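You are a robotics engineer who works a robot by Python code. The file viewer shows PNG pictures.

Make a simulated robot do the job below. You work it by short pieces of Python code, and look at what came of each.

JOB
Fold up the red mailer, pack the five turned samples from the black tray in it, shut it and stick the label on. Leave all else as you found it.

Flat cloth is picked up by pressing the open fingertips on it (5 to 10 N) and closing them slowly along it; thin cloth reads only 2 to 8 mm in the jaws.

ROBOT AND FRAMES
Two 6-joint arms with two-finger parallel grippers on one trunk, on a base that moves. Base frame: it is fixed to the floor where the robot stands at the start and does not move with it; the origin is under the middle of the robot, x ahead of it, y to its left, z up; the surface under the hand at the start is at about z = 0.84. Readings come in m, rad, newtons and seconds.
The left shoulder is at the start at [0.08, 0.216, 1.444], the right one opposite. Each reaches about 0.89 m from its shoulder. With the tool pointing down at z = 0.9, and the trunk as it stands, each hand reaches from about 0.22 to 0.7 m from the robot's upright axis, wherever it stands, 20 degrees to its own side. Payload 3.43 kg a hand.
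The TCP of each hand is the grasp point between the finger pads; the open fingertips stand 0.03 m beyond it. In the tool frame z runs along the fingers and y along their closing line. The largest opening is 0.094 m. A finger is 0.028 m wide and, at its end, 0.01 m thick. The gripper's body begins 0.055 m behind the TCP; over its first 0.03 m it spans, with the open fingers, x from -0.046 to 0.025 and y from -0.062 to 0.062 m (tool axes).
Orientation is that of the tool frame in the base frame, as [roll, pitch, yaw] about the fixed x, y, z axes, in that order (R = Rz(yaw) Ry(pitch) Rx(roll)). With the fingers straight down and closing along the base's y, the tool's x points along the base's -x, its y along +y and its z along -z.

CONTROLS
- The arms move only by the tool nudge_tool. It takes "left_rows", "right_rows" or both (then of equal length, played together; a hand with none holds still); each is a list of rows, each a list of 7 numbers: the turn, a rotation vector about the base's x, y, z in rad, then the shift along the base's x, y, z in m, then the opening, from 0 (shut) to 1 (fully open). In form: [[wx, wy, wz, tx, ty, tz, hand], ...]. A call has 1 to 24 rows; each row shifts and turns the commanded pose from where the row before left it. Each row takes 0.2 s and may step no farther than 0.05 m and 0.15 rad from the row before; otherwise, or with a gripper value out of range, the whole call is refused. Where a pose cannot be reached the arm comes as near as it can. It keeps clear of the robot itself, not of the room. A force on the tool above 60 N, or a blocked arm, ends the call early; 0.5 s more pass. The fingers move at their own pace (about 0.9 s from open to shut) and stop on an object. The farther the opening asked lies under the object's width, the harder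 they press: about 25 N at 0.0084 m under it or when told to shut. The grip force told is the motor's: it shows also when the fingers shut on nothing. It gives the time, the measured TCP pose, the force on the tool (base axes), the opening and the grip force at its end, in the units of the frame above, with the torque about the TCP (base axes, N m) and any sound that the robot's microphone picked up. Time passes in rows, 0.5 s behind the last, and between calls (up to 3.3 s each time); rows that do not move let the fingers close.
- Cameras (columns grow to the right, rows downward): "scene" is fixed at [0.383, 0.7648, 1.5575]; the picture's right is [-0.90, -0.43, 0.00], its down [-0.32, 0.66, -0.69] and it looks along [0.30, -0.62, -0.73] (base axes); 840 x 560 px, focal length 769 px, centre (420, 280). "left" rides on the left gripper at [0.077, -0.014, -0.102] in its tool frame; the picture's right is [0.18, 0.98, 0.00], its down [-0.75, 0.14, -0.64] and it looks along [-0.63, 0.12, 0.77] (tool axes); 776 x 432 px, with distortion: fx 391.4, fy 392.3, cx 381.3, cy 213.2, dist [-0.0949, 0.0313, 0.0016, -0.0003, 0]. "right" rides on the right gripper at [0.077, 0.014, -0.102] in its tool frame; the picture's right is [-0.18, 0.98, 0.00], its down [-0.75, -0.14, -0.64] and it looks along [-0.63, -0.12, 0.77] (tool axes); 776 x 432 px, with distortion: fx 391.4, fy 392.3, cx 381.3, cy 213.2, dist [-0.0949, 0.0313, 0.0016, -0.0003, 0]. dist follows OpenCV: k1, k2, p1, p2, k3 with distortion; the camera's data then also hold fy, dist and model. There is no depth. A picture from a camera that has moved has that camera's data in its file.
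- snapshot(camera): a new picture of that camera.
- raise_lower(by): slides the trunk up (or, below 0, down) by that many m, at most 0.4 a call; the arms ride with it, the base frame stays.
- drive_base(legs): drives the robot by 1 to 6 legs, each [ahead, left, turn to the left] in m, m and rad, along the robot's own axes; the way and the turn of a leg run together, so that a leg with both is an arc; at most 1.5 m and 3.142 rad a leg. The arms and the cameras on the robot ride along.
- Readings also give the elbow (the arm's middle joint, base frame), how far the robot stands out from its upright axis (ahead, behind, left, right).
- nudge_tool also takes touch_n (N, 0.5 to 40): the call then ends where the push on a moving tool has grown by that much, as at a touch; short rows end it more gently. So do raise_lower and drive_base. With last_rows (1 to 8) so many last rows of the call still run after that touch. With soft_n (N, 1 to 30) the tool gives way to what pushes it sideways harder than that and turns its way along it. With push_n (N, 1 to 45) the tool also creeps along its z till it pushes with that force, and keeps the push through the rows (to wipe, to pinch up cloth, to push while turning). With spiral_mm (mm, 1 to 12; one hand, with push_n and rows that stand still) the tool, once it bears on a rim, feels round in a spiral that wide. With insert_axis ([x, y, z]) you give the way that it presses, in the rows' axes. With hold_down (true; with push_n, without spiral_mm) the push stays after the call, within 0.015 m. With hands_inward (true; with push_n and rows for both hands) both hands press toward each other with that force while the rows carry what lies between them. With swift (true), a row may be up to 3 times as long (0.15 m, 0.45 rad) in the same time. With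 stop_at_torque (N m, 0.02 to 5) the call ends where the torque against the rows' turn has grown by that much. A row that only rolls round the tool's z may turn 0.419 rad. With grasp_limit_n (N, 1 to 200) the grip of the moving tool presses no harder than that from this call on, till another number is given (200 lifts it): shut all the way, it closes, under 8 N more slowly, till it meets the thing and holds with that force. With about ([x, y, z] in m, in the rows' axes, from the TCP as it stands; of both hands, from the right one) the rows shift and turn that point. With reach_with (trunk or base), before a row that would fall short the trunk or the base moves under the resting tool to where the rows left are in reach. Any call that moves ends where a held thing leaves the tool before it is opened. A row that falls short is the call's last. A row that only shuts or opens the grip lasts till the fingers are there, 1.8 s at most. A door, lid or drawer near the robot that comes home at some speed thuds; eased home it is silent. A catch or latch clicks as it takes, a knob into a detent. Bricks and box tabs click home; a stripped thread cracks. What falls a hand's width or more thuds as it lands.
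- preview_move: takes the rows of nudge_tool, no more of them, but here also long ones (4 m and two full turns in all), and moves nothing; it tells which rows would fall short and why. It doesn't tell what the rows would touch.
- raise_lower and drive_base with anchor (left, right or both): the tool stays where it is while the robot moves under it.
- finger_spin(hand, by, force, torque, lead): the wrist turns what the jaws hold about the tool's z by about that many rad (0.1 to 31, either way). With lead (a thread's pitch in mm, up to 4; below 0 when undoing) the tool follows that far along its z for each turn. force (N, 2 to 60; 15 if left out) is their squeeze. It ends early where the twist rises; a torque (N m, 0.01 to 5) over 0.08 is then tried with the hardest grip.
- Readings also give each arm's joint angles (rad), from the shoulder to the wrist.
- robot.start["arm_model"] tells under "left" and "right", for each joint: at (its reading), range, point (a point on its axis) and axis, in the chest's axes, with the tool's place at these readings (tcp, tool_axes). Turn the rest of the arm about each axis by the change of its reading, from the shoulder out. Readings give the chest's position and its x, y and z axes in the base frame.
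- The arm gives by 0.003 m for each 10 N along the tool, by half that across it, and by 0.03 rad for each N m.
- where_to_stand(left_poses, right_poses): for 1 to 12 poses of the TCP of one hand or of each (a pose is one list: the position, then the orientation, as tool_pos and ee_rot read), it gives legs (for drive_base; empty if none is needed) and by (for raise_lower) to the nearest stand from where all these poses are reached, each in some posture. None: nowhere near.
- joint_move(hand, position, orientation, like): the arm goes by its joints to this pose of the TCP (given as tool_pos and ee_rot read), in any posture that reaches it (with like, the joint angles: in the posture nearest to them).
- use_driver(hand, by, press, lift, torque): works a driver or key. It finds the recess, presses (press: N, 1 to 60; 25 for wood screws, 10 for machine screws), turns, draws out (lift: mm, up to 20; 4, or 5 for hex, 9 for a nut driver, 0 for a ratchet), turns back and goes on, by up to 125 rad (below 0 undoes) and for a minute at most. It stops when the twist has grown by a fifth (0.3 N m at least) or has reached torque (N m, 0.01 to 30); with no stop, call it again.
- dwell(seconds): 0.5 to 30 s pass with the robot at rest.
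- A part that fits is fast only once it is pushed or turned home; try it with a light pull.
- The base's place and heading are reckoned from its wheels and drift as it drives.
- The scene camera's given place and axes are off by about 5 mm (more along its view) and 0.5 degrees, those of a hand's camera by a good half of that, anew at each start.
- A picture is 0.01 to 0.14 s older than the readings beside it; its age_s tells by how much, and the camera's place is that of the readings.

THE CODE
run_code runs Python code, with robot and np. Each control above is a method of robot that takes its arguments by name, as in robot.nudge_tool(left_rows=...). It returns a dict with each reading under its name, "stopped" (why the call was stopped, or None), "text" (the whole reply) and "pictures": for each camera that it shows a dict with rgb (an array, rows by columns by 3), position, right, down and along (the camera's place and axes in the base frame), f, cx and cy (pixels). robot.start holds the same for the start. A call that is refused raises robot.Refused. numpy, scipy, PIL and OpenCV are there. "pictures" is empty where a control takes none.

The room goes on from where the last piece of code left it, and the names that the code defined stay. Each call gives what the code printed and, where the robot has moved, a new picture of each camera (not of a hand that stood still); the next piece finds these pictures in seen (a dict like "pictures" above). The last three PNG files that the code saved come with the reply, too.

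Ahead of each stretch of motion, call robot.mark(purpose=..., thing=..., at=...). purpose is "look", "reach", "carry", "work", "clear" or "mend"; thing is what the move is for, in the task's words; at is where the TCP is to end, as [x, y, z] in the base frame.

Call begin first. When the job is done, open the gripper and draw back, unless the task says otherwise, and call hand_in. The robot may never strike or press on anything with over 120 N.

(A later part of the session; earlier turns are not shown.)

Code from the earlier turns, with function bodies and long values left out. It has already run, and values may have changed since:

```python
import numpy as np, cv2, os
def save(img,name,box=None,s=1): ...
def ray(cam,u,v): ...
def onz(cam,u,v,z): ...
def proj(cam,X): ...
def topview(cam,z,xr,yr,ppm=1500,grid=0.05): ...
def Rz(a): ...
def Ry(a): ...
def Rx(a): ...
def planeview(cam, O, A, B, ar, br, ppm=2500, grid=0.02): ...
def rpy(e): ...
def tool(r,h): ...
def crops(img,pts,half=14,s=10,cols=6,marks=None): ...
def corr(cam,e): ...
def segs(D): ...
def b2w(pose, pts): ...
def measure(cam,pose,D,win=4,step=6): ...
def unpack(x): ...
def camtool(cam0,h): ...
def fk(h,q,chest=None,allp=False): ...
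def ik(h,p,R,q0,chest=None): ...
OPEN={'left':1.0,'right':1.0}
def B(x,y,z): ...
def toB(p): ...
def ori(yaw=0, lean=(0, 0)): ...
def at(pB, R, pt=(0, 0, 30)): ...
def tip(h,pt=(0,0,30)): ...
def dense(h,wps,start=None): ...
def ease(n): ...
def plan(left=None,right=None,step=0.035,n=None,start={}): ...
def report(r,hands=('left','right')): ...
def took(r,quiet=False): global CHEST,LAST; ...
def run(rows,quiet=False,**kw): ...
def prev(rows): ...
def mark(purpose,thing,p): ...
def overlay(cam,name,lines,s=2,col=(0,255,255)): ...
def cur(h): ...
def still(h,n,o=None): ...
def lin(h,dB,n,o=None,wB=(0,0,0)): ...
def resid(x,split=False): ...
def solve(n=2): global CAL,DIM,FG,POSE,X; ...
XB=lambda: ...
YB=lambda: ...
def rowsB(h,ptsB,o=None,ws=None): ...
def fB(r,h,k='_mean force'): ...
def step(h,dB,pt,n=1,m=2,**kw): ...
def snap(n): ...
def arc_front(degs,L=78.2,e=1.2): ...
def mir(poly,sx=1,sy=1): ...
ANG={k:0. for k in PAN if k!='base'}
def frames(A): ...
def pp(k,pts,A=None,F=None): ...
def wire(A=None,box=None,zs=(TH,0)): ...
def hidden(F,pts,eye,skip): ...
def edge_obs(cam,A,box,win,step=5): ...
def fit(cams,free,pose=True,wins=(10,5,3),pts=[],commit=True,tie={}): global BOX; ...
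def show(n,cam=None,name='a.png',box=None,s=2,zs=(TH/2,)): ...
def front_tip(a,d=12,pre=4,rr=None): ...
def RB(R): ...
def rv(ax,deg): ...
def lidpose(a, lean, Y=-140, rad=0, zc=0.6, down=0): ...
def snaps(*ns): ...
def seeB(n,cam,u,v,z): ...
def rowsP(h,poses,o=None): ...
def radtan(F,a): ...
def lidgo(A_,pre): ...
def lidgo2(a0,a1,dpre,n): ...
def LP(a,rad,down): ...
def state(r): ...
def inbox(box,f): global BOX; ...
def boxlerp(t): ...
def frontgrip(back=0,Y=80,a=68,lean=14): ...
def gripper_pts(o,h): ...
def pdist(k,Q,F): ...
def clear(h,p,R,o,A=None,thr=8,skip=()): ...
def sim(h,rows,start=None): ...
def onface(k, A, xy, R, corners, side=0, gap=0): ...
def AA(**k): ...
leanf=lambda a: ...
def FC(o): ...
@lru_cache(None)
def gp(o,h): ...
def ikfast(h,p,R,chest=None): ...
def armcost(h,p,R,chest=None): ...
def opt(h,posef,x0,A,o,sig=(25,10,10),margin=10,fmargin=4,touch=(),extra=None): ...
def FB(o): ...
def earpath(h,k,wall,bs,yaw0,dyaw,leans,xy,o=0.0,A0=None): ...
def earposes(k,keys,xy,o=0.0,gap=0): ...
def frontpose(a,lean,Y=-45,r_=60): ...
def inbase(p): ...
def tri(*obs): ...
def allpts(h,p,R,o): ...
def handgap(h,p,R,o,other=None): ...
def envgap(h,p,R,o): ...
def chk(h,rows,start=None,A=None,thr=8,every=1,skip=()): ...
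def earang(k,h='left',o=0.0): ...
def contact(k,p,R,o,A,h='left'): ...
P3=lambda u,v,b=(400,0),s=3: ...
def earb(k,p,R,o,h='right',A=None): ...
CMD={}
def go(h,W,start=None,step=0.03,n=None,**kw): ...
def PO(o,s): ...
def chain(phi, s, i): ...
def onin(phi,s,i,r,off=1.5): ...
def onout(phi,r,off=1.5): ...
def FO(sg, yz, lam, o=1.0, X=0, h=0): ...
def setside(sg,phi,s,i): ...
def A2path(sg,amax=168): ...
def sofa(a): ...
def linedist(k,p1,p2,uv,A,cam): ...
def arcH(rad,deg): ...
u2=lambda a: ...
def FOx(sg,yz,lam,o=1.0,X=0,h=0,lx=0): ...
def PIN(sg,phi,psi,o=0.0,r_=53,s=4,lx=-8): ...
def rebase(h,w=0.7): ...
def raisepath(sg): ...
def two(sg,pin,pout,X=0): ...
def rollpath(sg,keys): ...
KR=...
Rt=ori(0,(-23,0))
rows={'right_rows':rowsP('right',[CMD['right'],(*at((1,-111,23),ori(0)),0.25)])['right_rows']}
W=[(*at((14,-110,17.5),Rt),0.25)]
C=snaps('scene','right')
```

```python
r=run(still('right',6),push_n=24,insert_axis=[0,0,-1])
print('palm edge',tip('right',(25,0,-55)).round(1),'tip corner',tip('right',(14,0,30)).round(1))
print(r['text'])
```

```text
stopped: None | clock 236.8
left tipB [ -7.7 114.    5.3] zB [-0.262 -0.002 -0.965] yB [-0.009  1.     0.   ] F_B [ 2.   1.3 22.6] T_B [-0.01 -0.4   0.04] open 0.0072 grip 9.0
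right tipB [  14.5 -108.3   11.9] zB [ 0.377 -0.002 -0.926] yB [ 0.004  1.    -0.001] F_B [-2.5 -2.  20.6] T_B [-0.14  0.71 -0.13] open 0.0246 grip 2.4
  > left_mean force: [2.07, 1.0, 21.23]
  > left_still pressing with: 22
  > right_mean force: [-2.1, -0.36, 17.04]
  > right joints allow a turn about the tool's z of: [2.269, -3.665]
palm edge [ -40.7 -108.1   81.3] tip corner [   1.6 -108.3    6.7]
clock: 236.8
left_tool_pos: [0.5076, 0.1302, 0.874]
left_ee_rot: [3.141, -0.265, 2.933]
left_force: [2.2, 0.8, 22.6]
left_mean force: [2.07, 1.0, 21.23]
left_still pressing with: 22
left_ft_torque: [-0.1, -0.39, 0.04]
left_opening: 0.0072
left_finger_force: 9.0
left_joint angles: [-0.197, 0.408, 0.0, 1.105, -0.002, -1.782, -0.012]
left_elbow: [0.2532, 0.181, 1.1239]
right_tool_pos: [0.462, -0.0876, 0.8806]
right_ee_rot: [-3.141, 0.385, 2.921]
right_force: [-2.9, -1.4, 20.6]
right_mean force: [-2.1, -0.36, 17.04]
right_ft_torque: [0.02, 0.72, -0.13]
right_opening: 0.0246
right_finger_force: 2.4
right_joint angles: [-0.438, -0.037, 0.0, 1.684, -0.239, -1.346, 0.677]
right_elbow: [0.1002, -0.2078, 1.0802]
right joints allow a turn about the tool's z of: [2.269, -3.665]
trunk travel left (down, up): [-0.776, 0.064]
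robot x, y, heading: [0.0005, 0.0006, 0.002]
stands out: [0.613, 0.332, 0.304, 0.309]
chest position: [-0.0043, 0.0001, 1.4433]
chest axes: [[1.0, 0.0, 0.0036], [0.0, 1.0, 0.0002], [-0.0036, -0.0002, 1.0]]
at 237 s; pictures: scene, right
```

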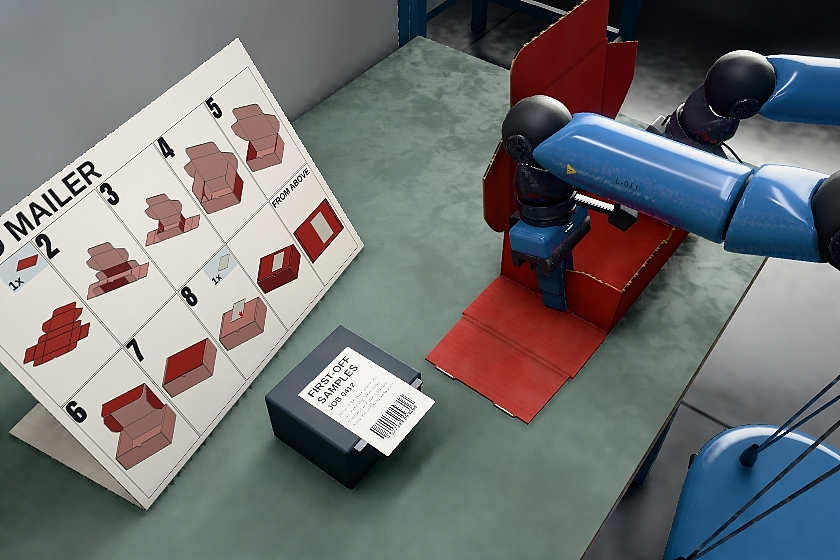

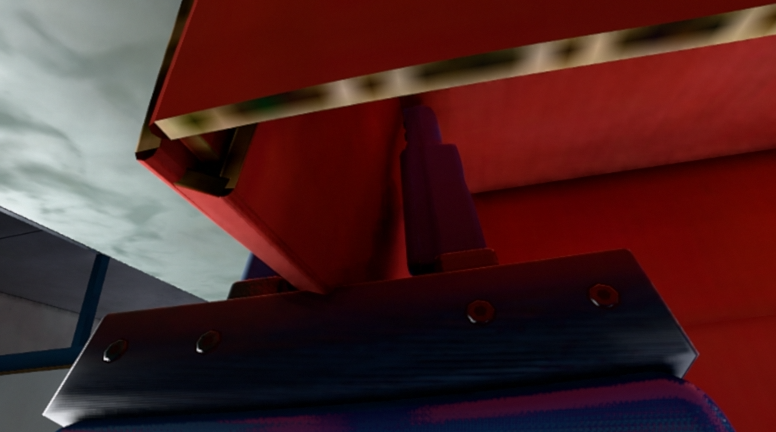

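```python
rows=rowsB('right',[(0,0,0),(0,-1.8,0),(0,-3.6,0),(0,-5.2,0),(0,-5.2,0),(0,-5.2,0)],o=[0.25,0.2,0.15,0.08,0.03,0.03])
r=run(rows,push_n=22,insert_axis=[0,0,-1],grasp_limit_n=14)
print('palm edge',tip('right',(25,0,-55)).round(1),'tip corner',tip('right',(14,0,30)).round(1))
```

```text
stopped: None | clock 239.2
left tipB [ -7.9 113.9   5.7] zB [-0.259 -0.003 -0.966] yB [-0.008  1.    -0.   ] F_B [ 3.3  0.1 21.5] T_B [-0.02 -0.13  0.04] open 0.0072 grip 8.7
right tipB [  14.4 -111.8   10.7] zB [ 0.378  0.005 -0.926] yB [0.008 1.    0.009] F_B [-4.1  3.9 23.1] T_B [ 0.26  0.47 -0.41] open 0.0181 grip 13.4
  > left_mean force: [1.78, -1.34, 22.33]
  > left_still pressing with: 22
  > right_mean force: [-1.74, 4.83, 22.14]
  > right joints allow a turn about the tool's z of: [2.269, -3.665]
palm edge [ -40.9 -112.    79.9] tip corner [   1.4 -111.6    5.4]
at 239 s; pictures: scene, right
```

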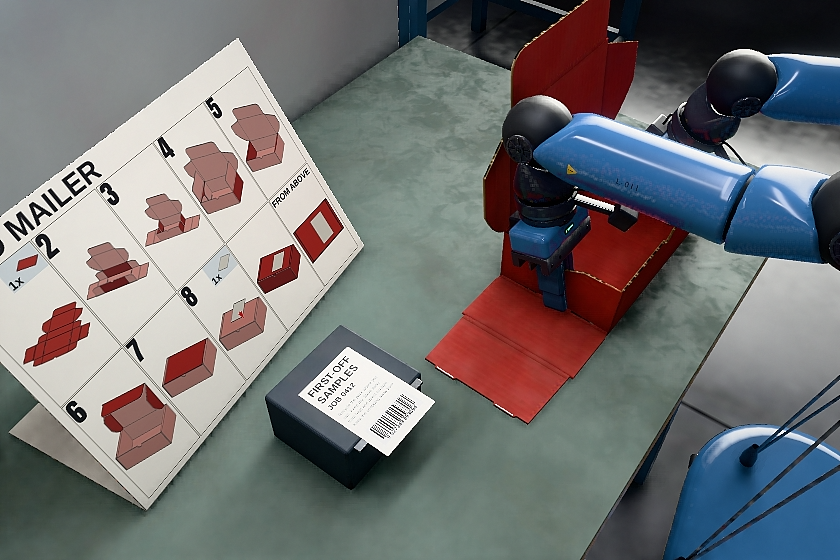

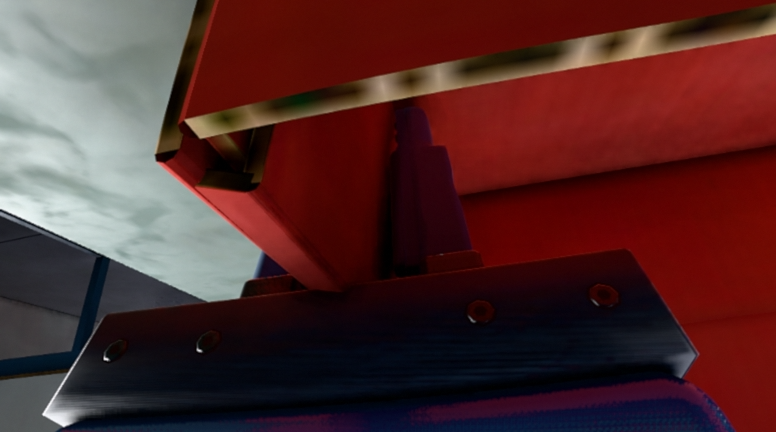

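```python
rows=rowsB('right',[(0,0,0),(0,0,0),(0,-0.8,0),(0,-1.6,0),(0,-1.6,0),(0,-1.6,0)],o=0.0)
r=run(rows,push_n=14,insert_axis=[0,0,-1],grasp_limit_n=200)
print('palm edge',tip('right',(25,0,-55)).round(1),'tip corner',tip('right',(14,0,30)).round(1))
```

```text
stopped: None | clock 240.4
left tipB [ -7.7 114.1   6. ] zB [-0.258 -0.003 -0.966] yB [-0.008  1.    -0.   ] F_B [ 0.2  0.4 22.9] T_B [-0.06 -0.47  0.02] open 0.0072 grip 8.6
right tipB [  14.7 -113.9   11.2] zB [ 0.376 -0.001 -0.927] yB [0.005 1.    0.001] F_B [-1.5  2.7 13.2] T_B [-0.12  0.56 -0.04] open 0.013 grip 25.2
  > left_mean force: [1.0, -0.51, 23.07]
  > left_still pressing with: 22
  > right_mean force: [-1.4, 2.46, 14.14]
  > right joints allow a turn about the tool's z of: [2.269, -3.665]
palm edge [ -40.5 -113.7   80.5] tip corner [   1.7 -113.8    5.9]
at 240 s; pictures: scene, right
```

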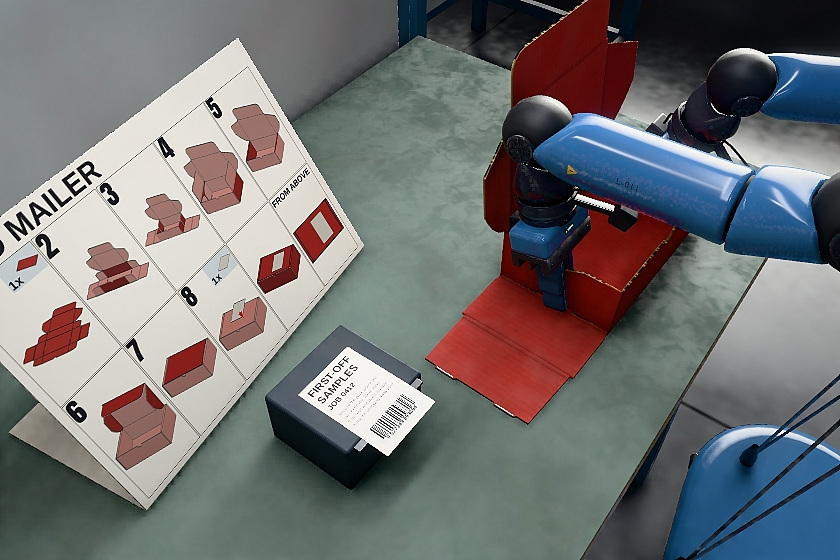

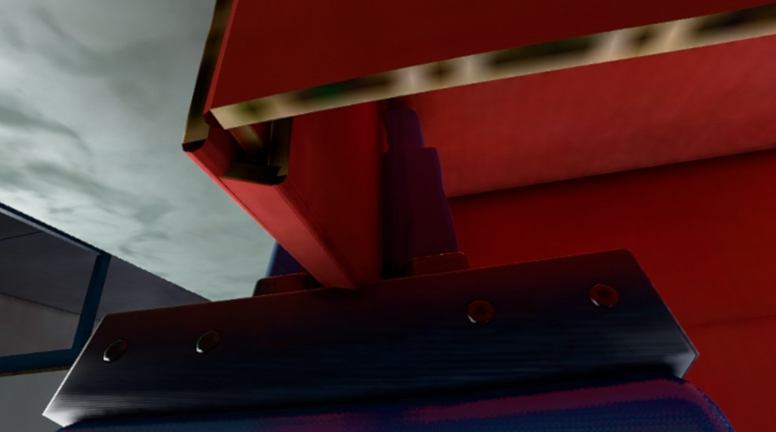

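```python
r=run(still('right',7,0.095),push_n=36,insert_axis=[0,0,-1])
print('palm edge',tip('right',(25,0,-55)).round(1),'tip corner',tip('right',(14,0,30)).round(1))
print([k for k in r if 'sound' in k or 'micro' in k], [l for l in r['text'].split('\n') if 'click' in l or 'sound' in l])
```

```text
stopped: None | clock 242.4
left tipB [ -7.9 113.9   5.8] zB [-0.257 -0.002 -0.967] yB [-0.008  1.     0.   ] F_B [ 4.2  1.1 19.4] T_B [-0.03  0.11  0.  ] open 0.0069 grip 9.8
right tipB [  14.5 -113.8   10.8] zB [ 0.376  0.002 -0.926] yB [0.005 1.    0.004] F_B [-3.6 -1.3 36. ] T_B [-0.12  0.63 -0.14] open 0.0136 grip 13.4
  > left_mean force: [3.77, 0.35, 21.44]
  > left_still pressing with: 22
  > right_mean force: [-2.23, -0.23, 34.89]
  > right joints allow a turn about the tool's z of: [2.269, -3.665]
  > heard: click, click
palm edge [ -40.7 -113.8   80.1] tip corner [   1.5 -113.7    5.5]
[] ['heard: click, click']
at 242 s; pictures: scene
```

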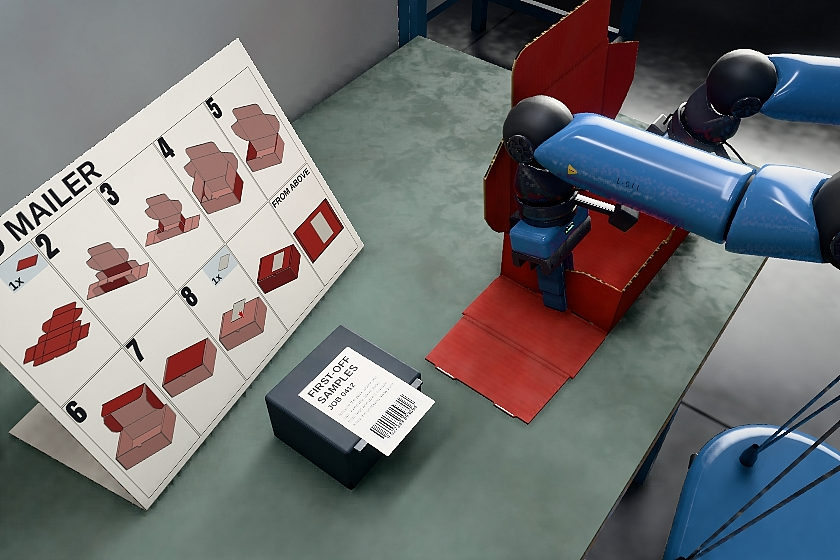

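```python
r=took(robot.dwell(seconds=0.5))
setside(-1,90,88,92); ANG.update(feR=90,beR=90)
C=snaps('scene','right')
save(C[1][1]['rgb'],'b.png',box=(120,0,520,300),s=3)
```

```text
stopped: None | clock 242.9
left tipB [ -8.  113.8   5.8] zB [-0.256 -0.002 -0.967] yB [-0.009  1.    -0.   ] F_B [ 4.6  1.3 21.1] T_B [-0.03  0.08  0.07] open 0.0069 grip 9.3
right tipB [  14.5 -113.7   10.8] zB [ 0.377  0.003 -0.926] yB [0.005 1.    0.005] F_B [-2.3 -1.4 36.8] T_B [-0.12  0.74 -0.13] open 0.0136 grip 14.4
  > left_mean force: [3.95, 0.06, 22.22]
  > left_still pressing with: 22
  > right_mean force: [-2.18, -0.75, 36.14]
at 243 s; pictures: scene, b.png
```

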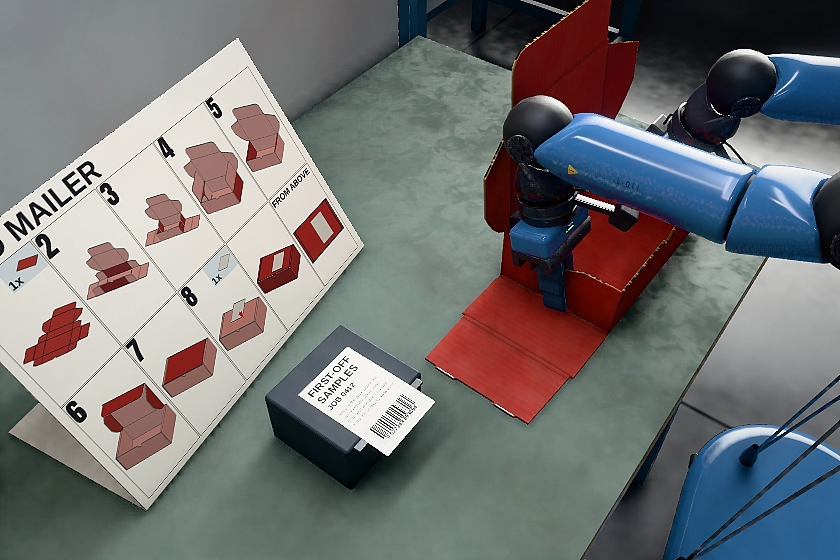

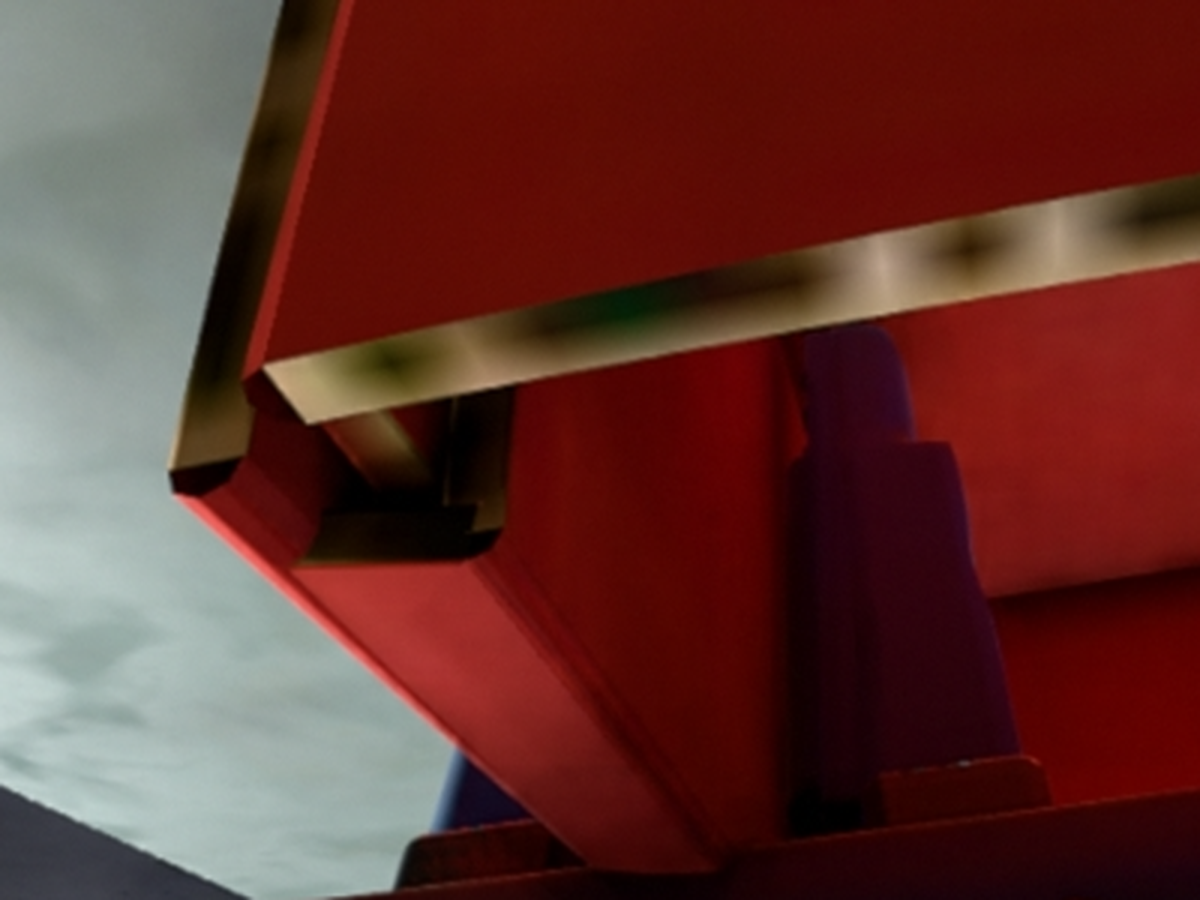

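```python
p,R=cur('right'); st=(p-np.array([0,0,0.012]),R)
Rb=ori(0,(16,0))
W0=[(p+np.array([0,0,0.004]),R,0.3)]
rows=plan(right=W0,start={'right':st},n=2)
rows['right_rows'][0][6]=0.2
OPEN['right']=0.3
W=[(*at((4,-114,17),ori(0,(-3,0))),0.3),(*at((-8,-114,17),Rb),0.3)]
rows['right_rows']+=plan(right=W,start={'right':W0[0][:2]},step=0.036)['right_rows']
print(len(rows['right_rows']),ikfast('right',*W[-1][:2]),handgap('right',*W[-1]),clear('right',*W[-1],thr=8))
prev(rows)
mark('reach','finished right wall, to hold the box',W[-1][0])
r=run(rows); CMD['right']=W[-1][:2]
C=snaps('scene','right')
A,_=fit(C[:1],['back','lid','wL'],pose=True,wins=(8,4,3),commit=True)
show('right',C[1][1],'b.png',s=2,zs=(0,3))
```

```text
10 {'D': np.float64(0.5806761893559229), 'el': np.float64(1.3367477138234796), 'q5': np.float64(0.1305479686824115), 'q6': np.float64(1.8619514245984754), 'q7': np.float64(0.4867079717161834), 'az': np.float64(0.2473580112997459), 'up': np.float64(-1.1947332468027163)} 123.9 {'body/beR': 7.6, 'body/wR': 5.3, 'body/oR': 5.5, 'body/sR': 4.5, 'body/iR': 4.9, 'wrist/lid': 0.4, 'wrist/tuck': -0.8, 'wrist/wR': -1.0}
preview: every row is in reach
stopped: None | clock 245.2
left tipB [ -7.9 113.7   6.5] zB [-0.256 -0.003 -0.967] yB [-0.009  1.    -0.   ] F_B [-2.8  2.1 23.4] T_B [-0.03 -0.49  0.  ] open 0.0069 grip 9.0
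right tipB [  -8.4 -117.8   12.5] zB [-0.264 -0.004 -0.964] yB [-0.007  1.    -0.002] F_B [ 0.1 -1.1  0.7] T_B [0.02 0.   0.  ] open 0.0284 grip 0.0
  > left_still pressing with: 22
  > right joints allow a turn about the tool's z of: [2.443, -3.491]
obs [{'base': 40, 'front': 42, 'back': 14, 'tuck': 20, 'feL': 2, 'beL': 13, 'wL': 28, 'oL': 30, 'iL': 55}] rms 1.06
box moved [0.5 0.3 0. ] 0.21 {'back': 88.7, 'lid': -4.1, 'wL': 10.8}
at 245 s; pictures: scene, right, b.png
```

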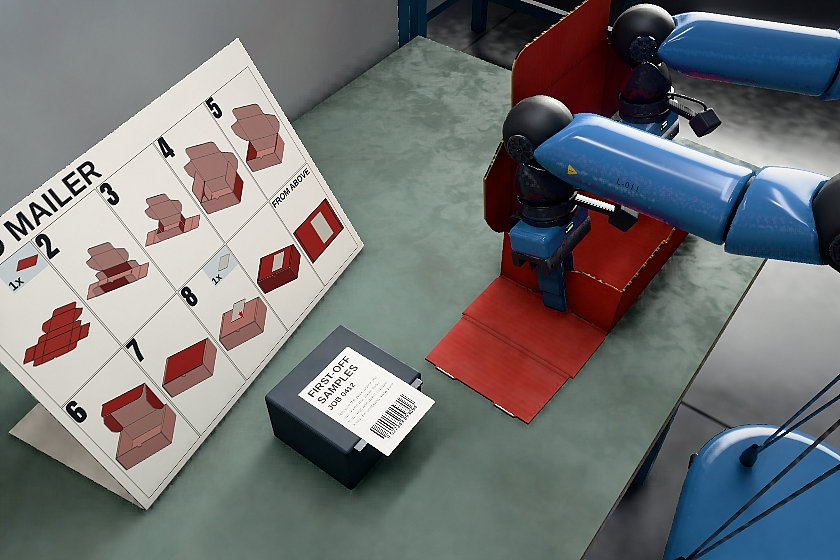

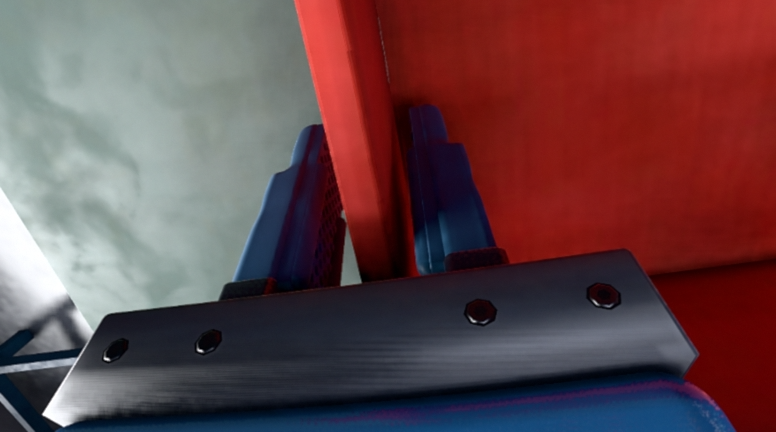

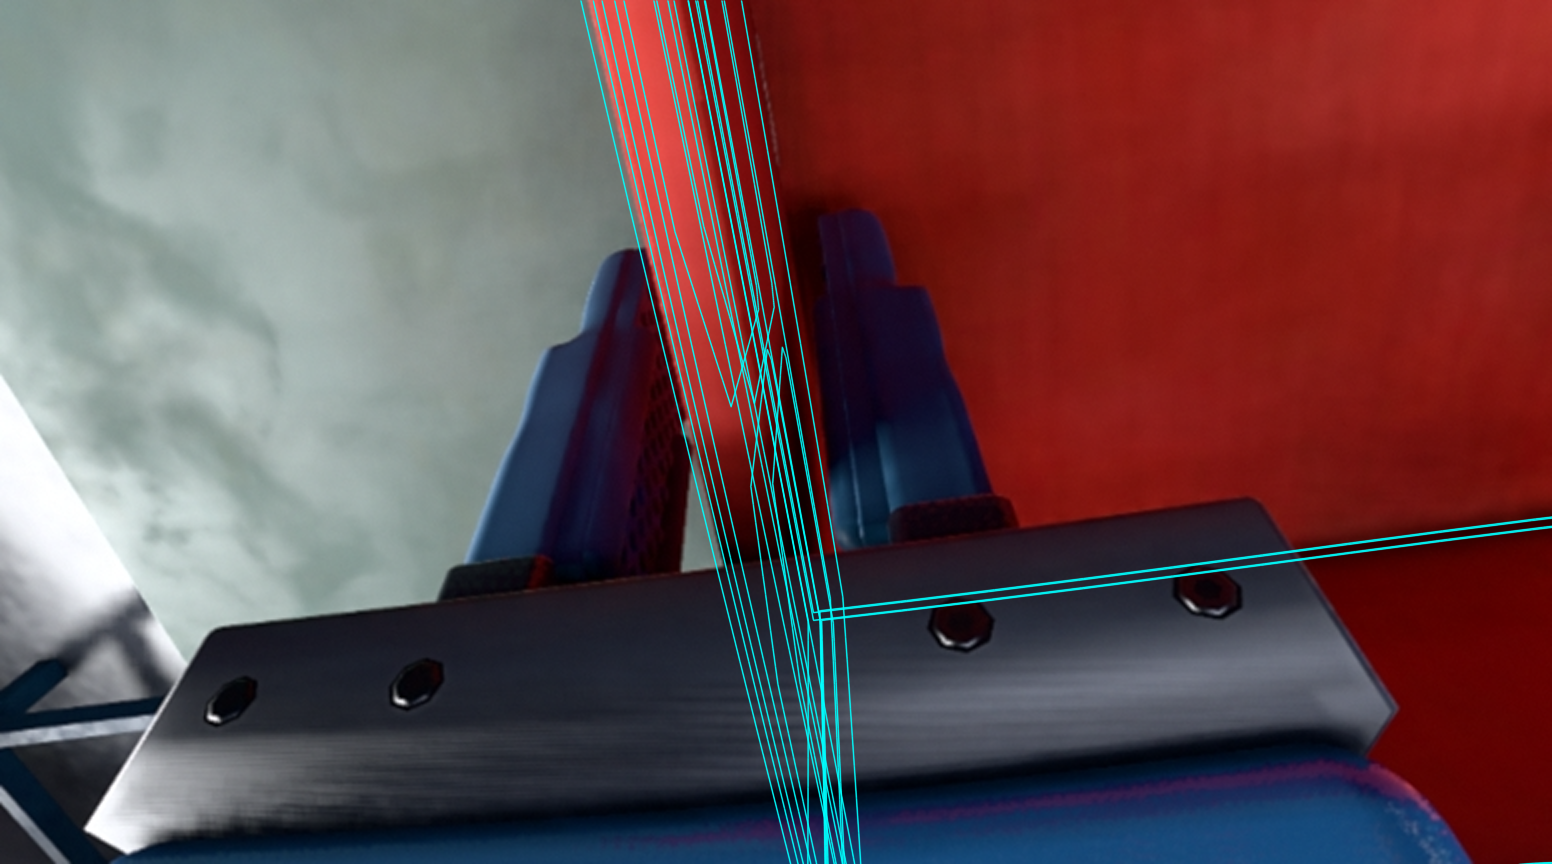

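```python
CMD['right']=cur('right')
W=[(*at((3,-114.3,13.5),Rb),0.22)]
rows=plan(right=W,start={'right':CMD['right']},n=2); rows['right_rows']+=[[0,0,0,0,0,0,0.0]]
mark('reach','finished right wall, to hold the box',W[-1][0])
r=run(rows)
r=run(still('right',3),push_n=22,hold_down=True,insert_axis=[0,0,-1])
ANG.update(lid=-8)
C=snaps('scene','right')
A,_=fit(C[:1],['back','lid','wL'],pose=True,wins=(8,4,3),commit=True)
show('scene',C[0][1],'a.png',box=(400,0,760,450),s=3)
```

```text
stopped: None | clock 246.5
left tipB [ -8.4 113.2   6.2] zB [-0.258 -0.001 -0.966] yB [-0.006  1.     0.001] F_B [-1.1  2.3 22.2] T_B [-0.01 -0.2   0.06] open 0.0069 grip 9.0
right tipB [   3.9 -115.    13.3] zB [-0.268  0.001 -0.964] yB [ 0.004  1.    -0.001] F_B [-1.  -1.7  1.1] T_B [-0.04 -0.15  0.04] open 0.0133 grip 25.1
  > left_still pressing with: 22
  > right joints allow a turn about the tool's z of: [2.443, -3.491]
stopped: None | clock 247.3
left tipB [ -8.7 113.5   6. ] zB [-0.257  0.    -0.966] yB [-0.005  1.     0.002] F_B [ 5.3  1.5 21.9] T_B [0.   0.13 0.09] open 0.0069 grip 8.7
right tipB [   3.7 -114.6   13.1] zB [-0.267 -0.001 -0.964] yB [ 0.003  1.    -0.002] F_B [-7.6 -5.1 23.9] T_B [-0.12 -0.56  0.03] open 0.0133 grip 24.9
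  > left_mean force: [3.06, 2.08, 19.82]
  > left_still pressing with: 22
  > right_mean force: [-5.3, -3.37, 16.12]
  > right_still pressing with: 22
  > right joints allow a turn about the tool's z of: [2.443, -3.491]
obs [{'base': 43, 'front': 43, 'back': 14, 'lid': 1, 'tuck': 28, 'feL': 2, 'beL': 13, 'wL': 33, 'oL': 30, 'iL': 55}] rms 1.05
box moved [ 0.2 -0.   0. ] 0.07 {'back': 88.8, 'lid': -9.0, 'wL': 10.8}
at 247 s; pictures: scene, right, a.png
```

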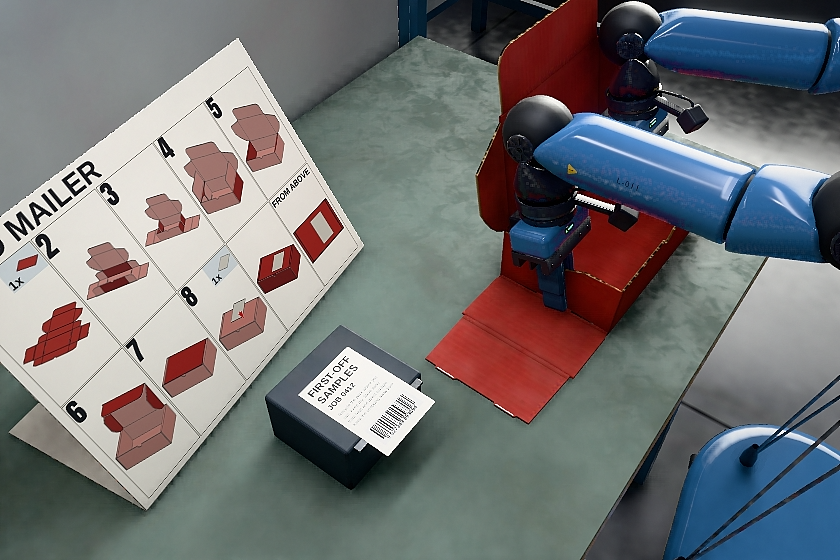

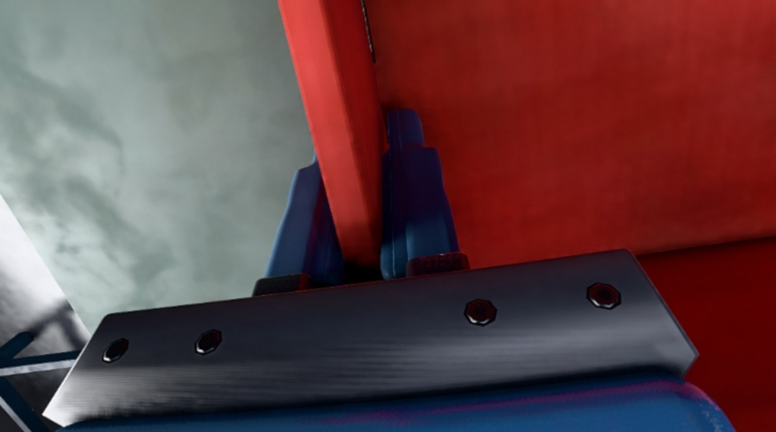

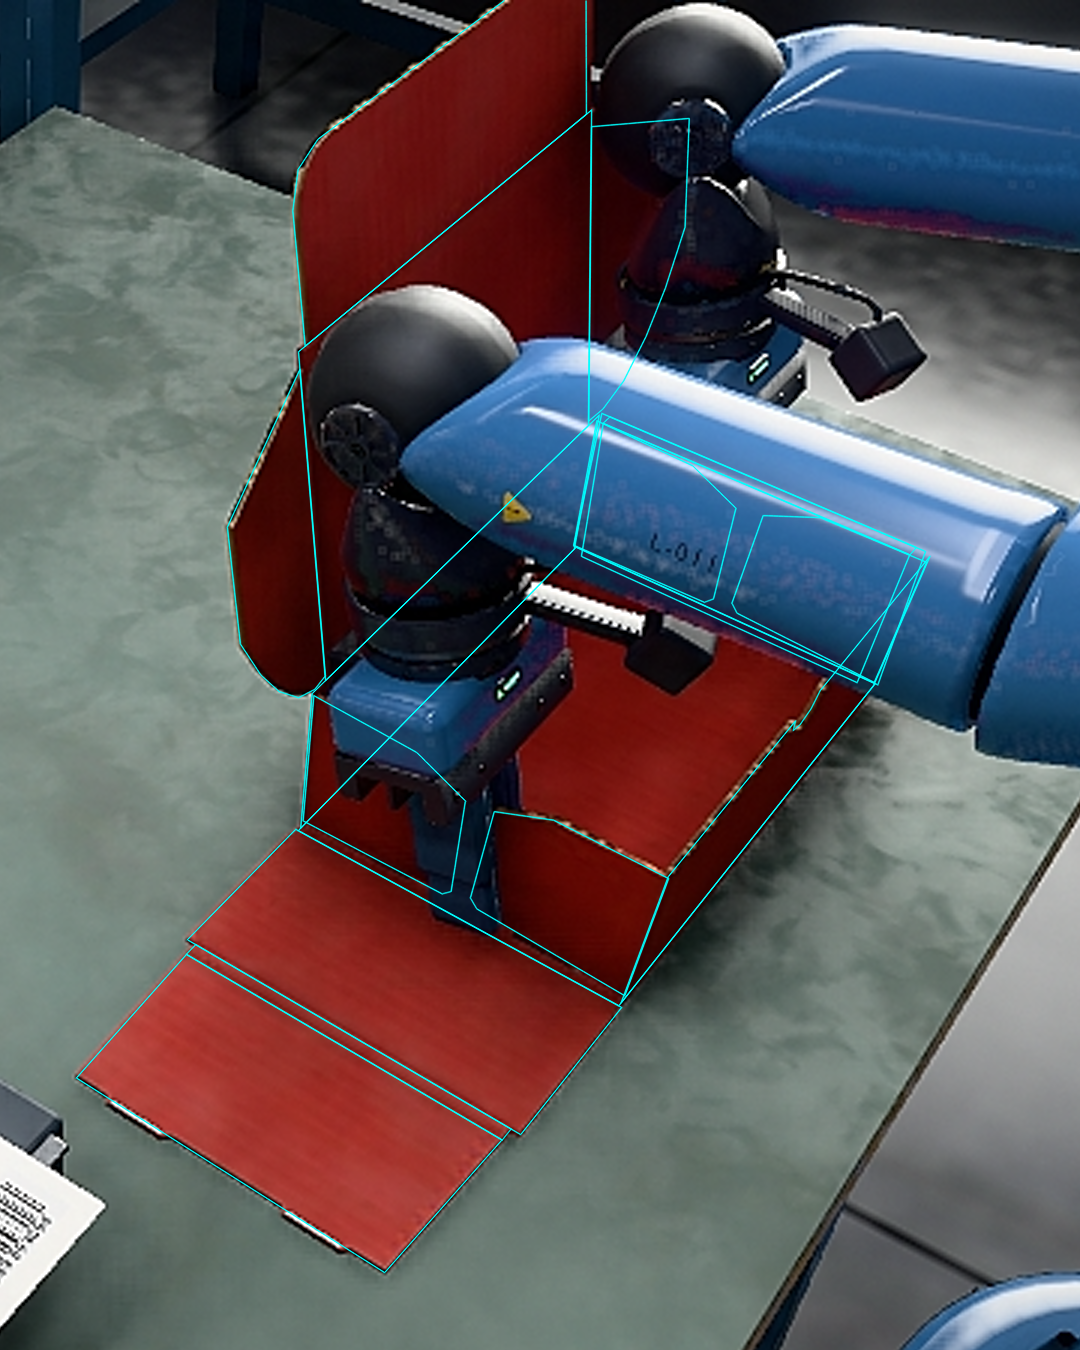

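```python
p,R=cur('left'); st=(p-np.array([0,0,0.010]),R)
W0=[(p+np.array([0,0,0.002]),R,0.36)]
rows=plan(left=W0,start={'left':st},n=2)
for w in rows['left_rows']: w[6]=0.36
OPEN['left']=0.36
Rl=ori(0,(0,3.5))
W=[(*at((0,117,50),ori(0,(9,0))),0.36),(*at((18,126,88),ori(0,(3,0))),0.33),(*at((55,156,95),ori(0,(0,1))),0.33),(*at((42,200,86),ori(0,(0,2))),0.65),(*at((8,228,45),Rl),1.0),(*at((0,284,9),Rl,PO(1,1)),1.0)]
r2=plan(left=W,start={'left':W0[0][:2]},step=0.032)
chk('left',r2,W0[0][:2],A=AA(feL=84,beL=84),thr=6)
rows['left_rows']+=r2['left_rows']
prev(rows)
```

```text
0 [ -7. 114.  18.] 0.36 {} hand 124.2 env (176, 166) D0.607 q6 1.80 q7 -0.01 el 1.18
1 [ -3. 116.  40.] 0.36 {} hand 126.2 env (178, 173) D0.587 q6 1.84 q7 -0.02 el 1.30
2 [  7. 120.  71.] 0.35 {} hand 130.7 env (185, 179) D0.563 q6 1.88 q7 -0.03 el 1.43
3 [ 23. 129.  90.] 0.33 {} hand 142.0 env (185, 175) D0.554 q6 1.88 q7 -0.05 el 1.48
4 [ 52. 149.  95.] 0.33 {'body/wL': -1.1} hand 164.4 env (167, 148) D0.571 q6 1.82 q7 -0.09 el 1.39
5 [ 50. 174.  93.] 0.47 {'body/wL': -1.1} hand 189.0 env (136, 145) D0.571 q6 1.81 q7 -0.14 el 1.39
6 [ 41. 202.  85.] 0.67 {} hand 216.6 env (97, 148) D0.572 q6 1.80 q7 -0.21 el 1.39
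7 [ 23. 218.  67.] 0.84 {} hand 227.3 env (68, 162) D0.570 q6 1.77 q7 -0.25 el 1.39
8 [  7. 229.  43.] 1.0 {} hand 231.6 env (47, 175) D0.574 q6 1.72 q7 -0.29 el 1.37
9 [  2. 235.  23.] 1.0 {} hand 237.8 env (38, 179) D0.583 q6 1.66 q7 -0.31 el 1.32
10 [  0. 237.  12.] 1.0 {} hand 240.3 env (34, 180) D0.589 q6 1.63 q7 -0.32 el 1.29
preview: every row is in reach
at 247 s; pictures: scene
```

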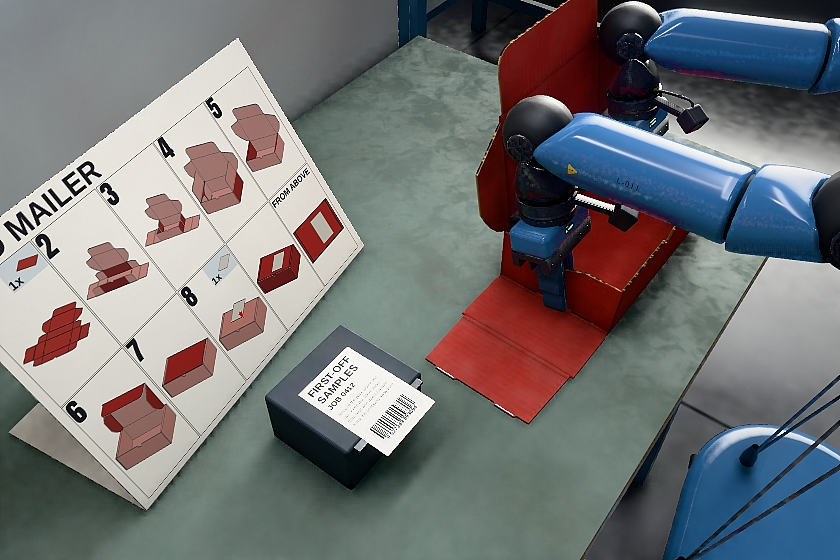

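```python
rows['left_rows'][-1][5]+=0.003
mark('reach','free edge of the left side panel',W[-1][0])
r=run(rows,grasp_limit_n=200); CMD['left']=cur('left')
PL=PO(1,1); print(tip('left',PL).round(1))
ANG.update(feL=84,beL=84,wL=8,back=87,lid=-7)
C=snaps('scene','left')
A,_=fit(C,['back','lid','wL','beL'],pose=True,wins=(6,4,3),commit=True)
show('scene',C[0][1],'a.png',box=(400,0,760,450),s=3)
show('left',C[1][1],'b.png',s=2,zs=(0,3))
```

```text
stopped: None | clock 251.0
left tipB [ -2.2 237.4  16. ] zB [-0.014 -0.062 -0.998] yB [ 0.005  0.998 -0.062] F_B [-0.6  0.2  0.2] T_B [ 0.02 -0.03 -0.01] open 0.0937 grip 0.0
right tipB [   6.3 -112.9   13.3] zB [-0.264 -0.    -0.964] yB [ 0.004  1.    -0.002] F_B [-4.2 -2.3 20.5] T_B [-0.12  0.09 -0.06] open 0.0133 grip 24.4
  > right_still pressing with: 22
  > left joints allow a turn about the tool's z of: [2.618, -3.316]
[ -2.  284.3  13.1]
obs [{'base': 7, 'front': 19, 'lid': 4, 'tuck': 19, 'feL': 1, 'wL': 14, 'oL': 15, 'iL': 45, 'feR': 13, 'beR': 1, 'oR': 22, 'sR': 15, 'iR': 4}, {'wL': 2, 'oL': 6, 'iL': 34}] rms 1.47
box moved [2.4 1.5 0. ] -0.31 {'back': 83.3, 'lid': -0.9, 'wL': 11.9, 'beL': 84.0}
at 251 s; pictures: scene, left, a.png, b.png
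```

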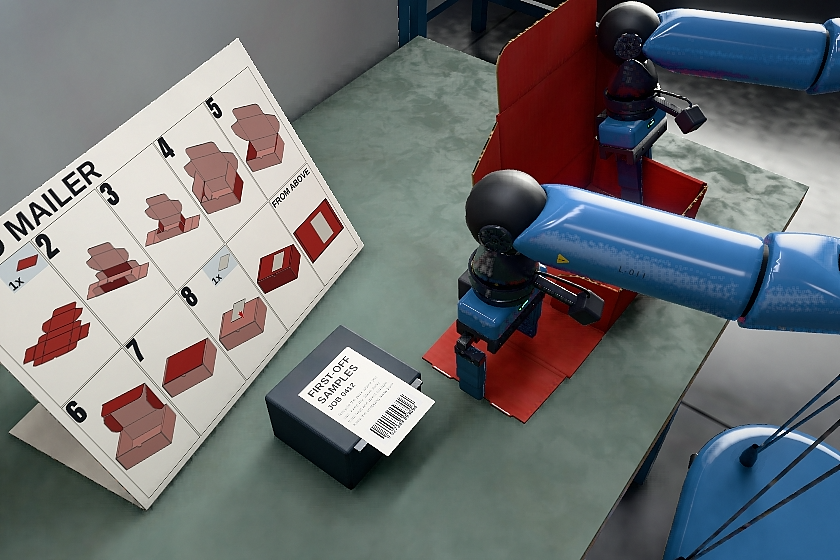

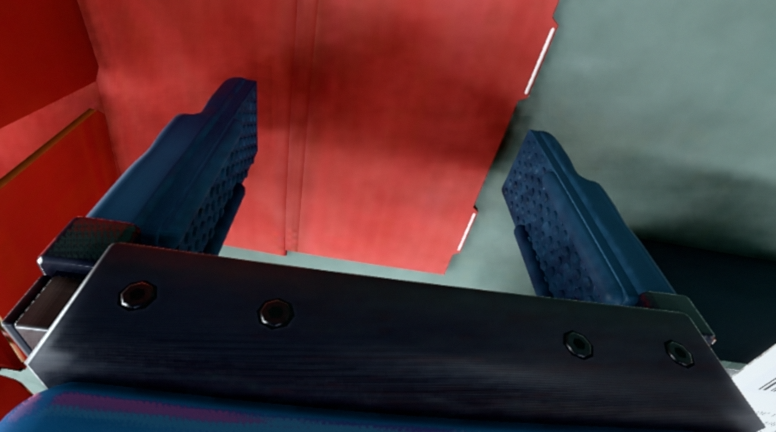

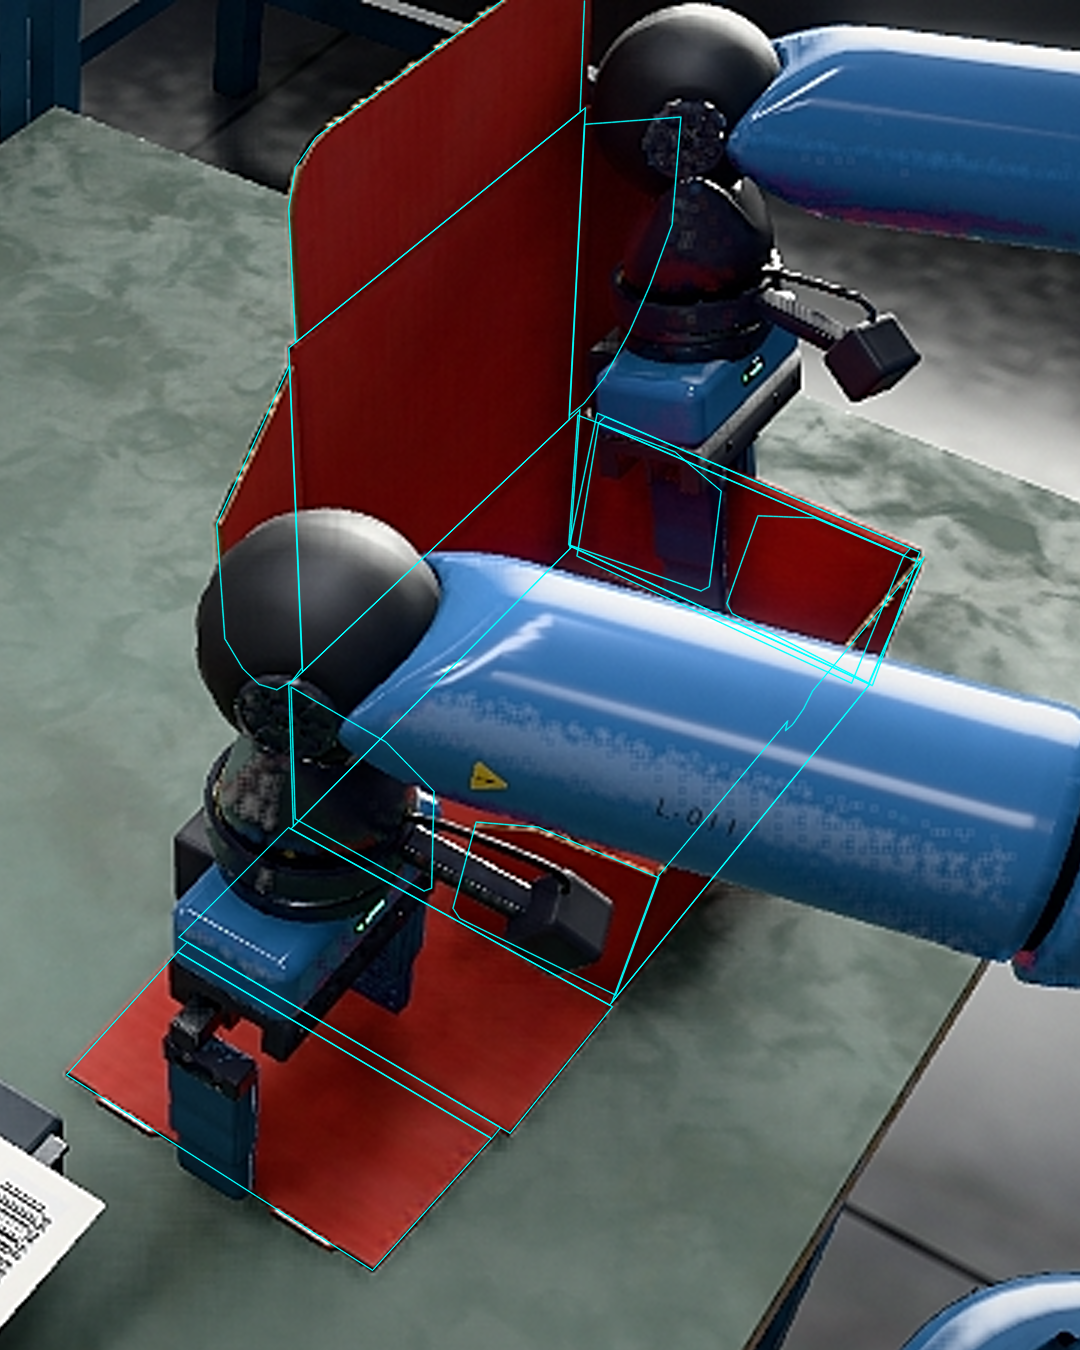

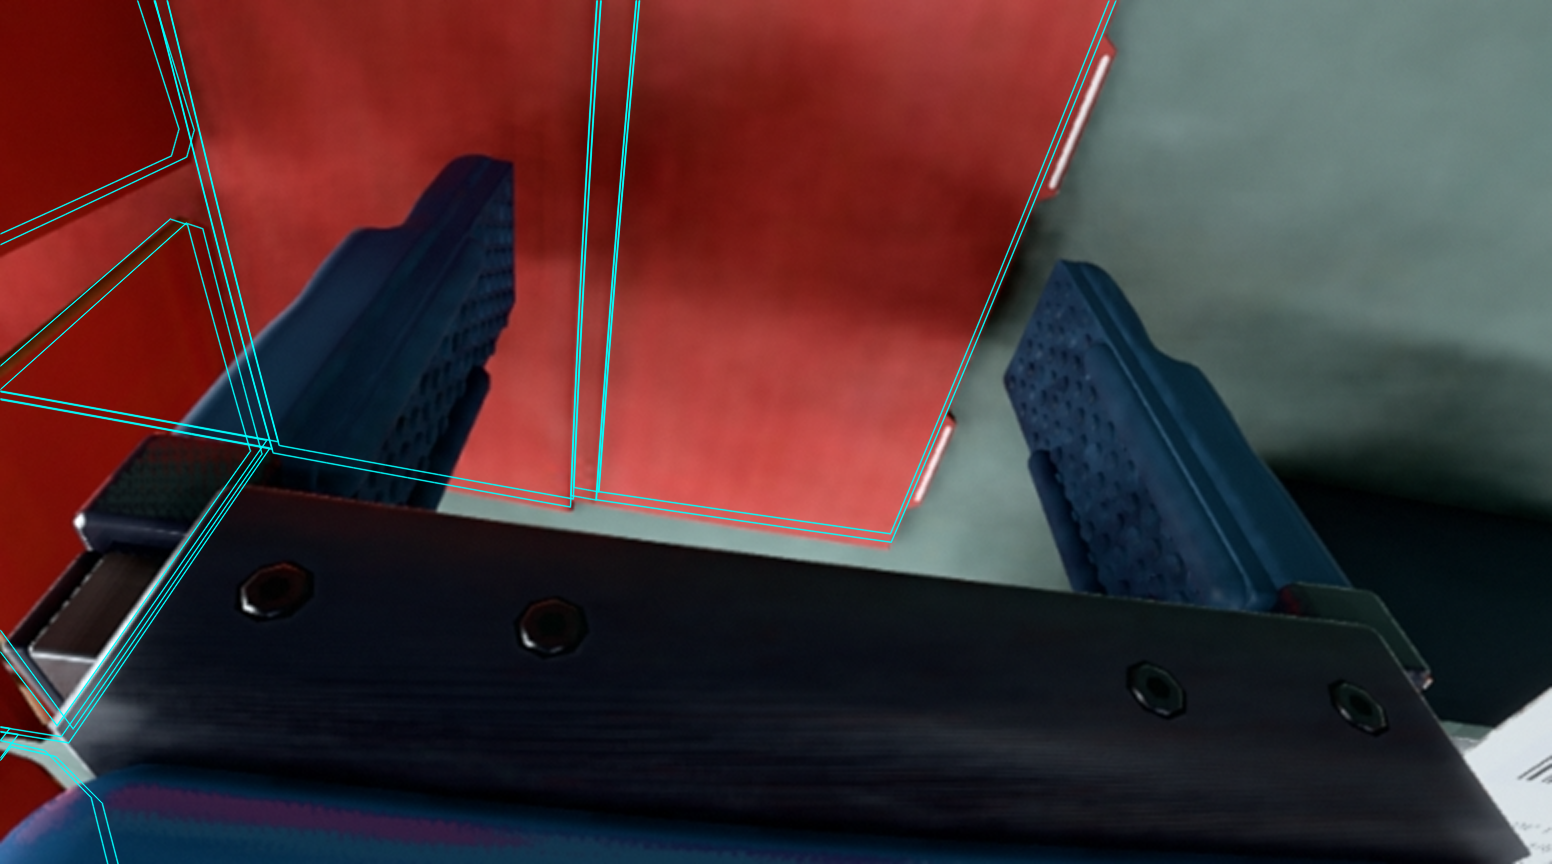

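```python
Rl=ori(0,(0,3.8))
print(tip('left',PL).round(1))
a=at((0,283.8,4),Rl,PL); b=at((0,283.5,-3),Rl,PL)
rows=rowsP('left',[cur('left'),a,b])
mark('reach','free edge of the left side panel',b[0])
r=run(rows,touch_n=2)
print(tip('left',PL).round(2),tip('left',PO(1,-1)).round(2))
CMD['left']=cur('left')
C=snaps('left'); show('left',C[0][1],'b.png',box=(400,50,650,300),s=4,zs=(0,3))
```

```text
[ -5.9 282.7  13.1]
stopped: stopped in row 2 (left hand): the force on the tool changed by as much as was asked; the commanded pose now lies on the row's line, as far along as the tool got | clock 252.3
left tipB [ -0.  235.3   3.5] zB [-0.007 -0.066 -0.998] yB [-0.002  0.998 -0.066] F_B [0.6 1.1 0.2] T_B [-0.    0.05  0.  ] open 0.0937 grip 0.0
right tipB [   4.5 -114.3   13.3] zB [-0.265 -0.002 -0.964] yB [-0.001  1.    -0.002] F_B [-4.  -2.6 20.1] T_B [-0.11 -0.37 -0.04] open 0.0133 grip 24.8
  > right_still pressing with: 22
  > left joints allow a turn about the tool's z of: [2.618, -3.316]
  > stopped in row 2 (left hand): the force on the tool changed by as much as was asked; the commanded pose now lies on the row's line, as far along as the tool got
[ -0.15 282.2    0.38] [  0.07 188.41   6.62]
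at 252 s; pictures: scene, left, b.png
```

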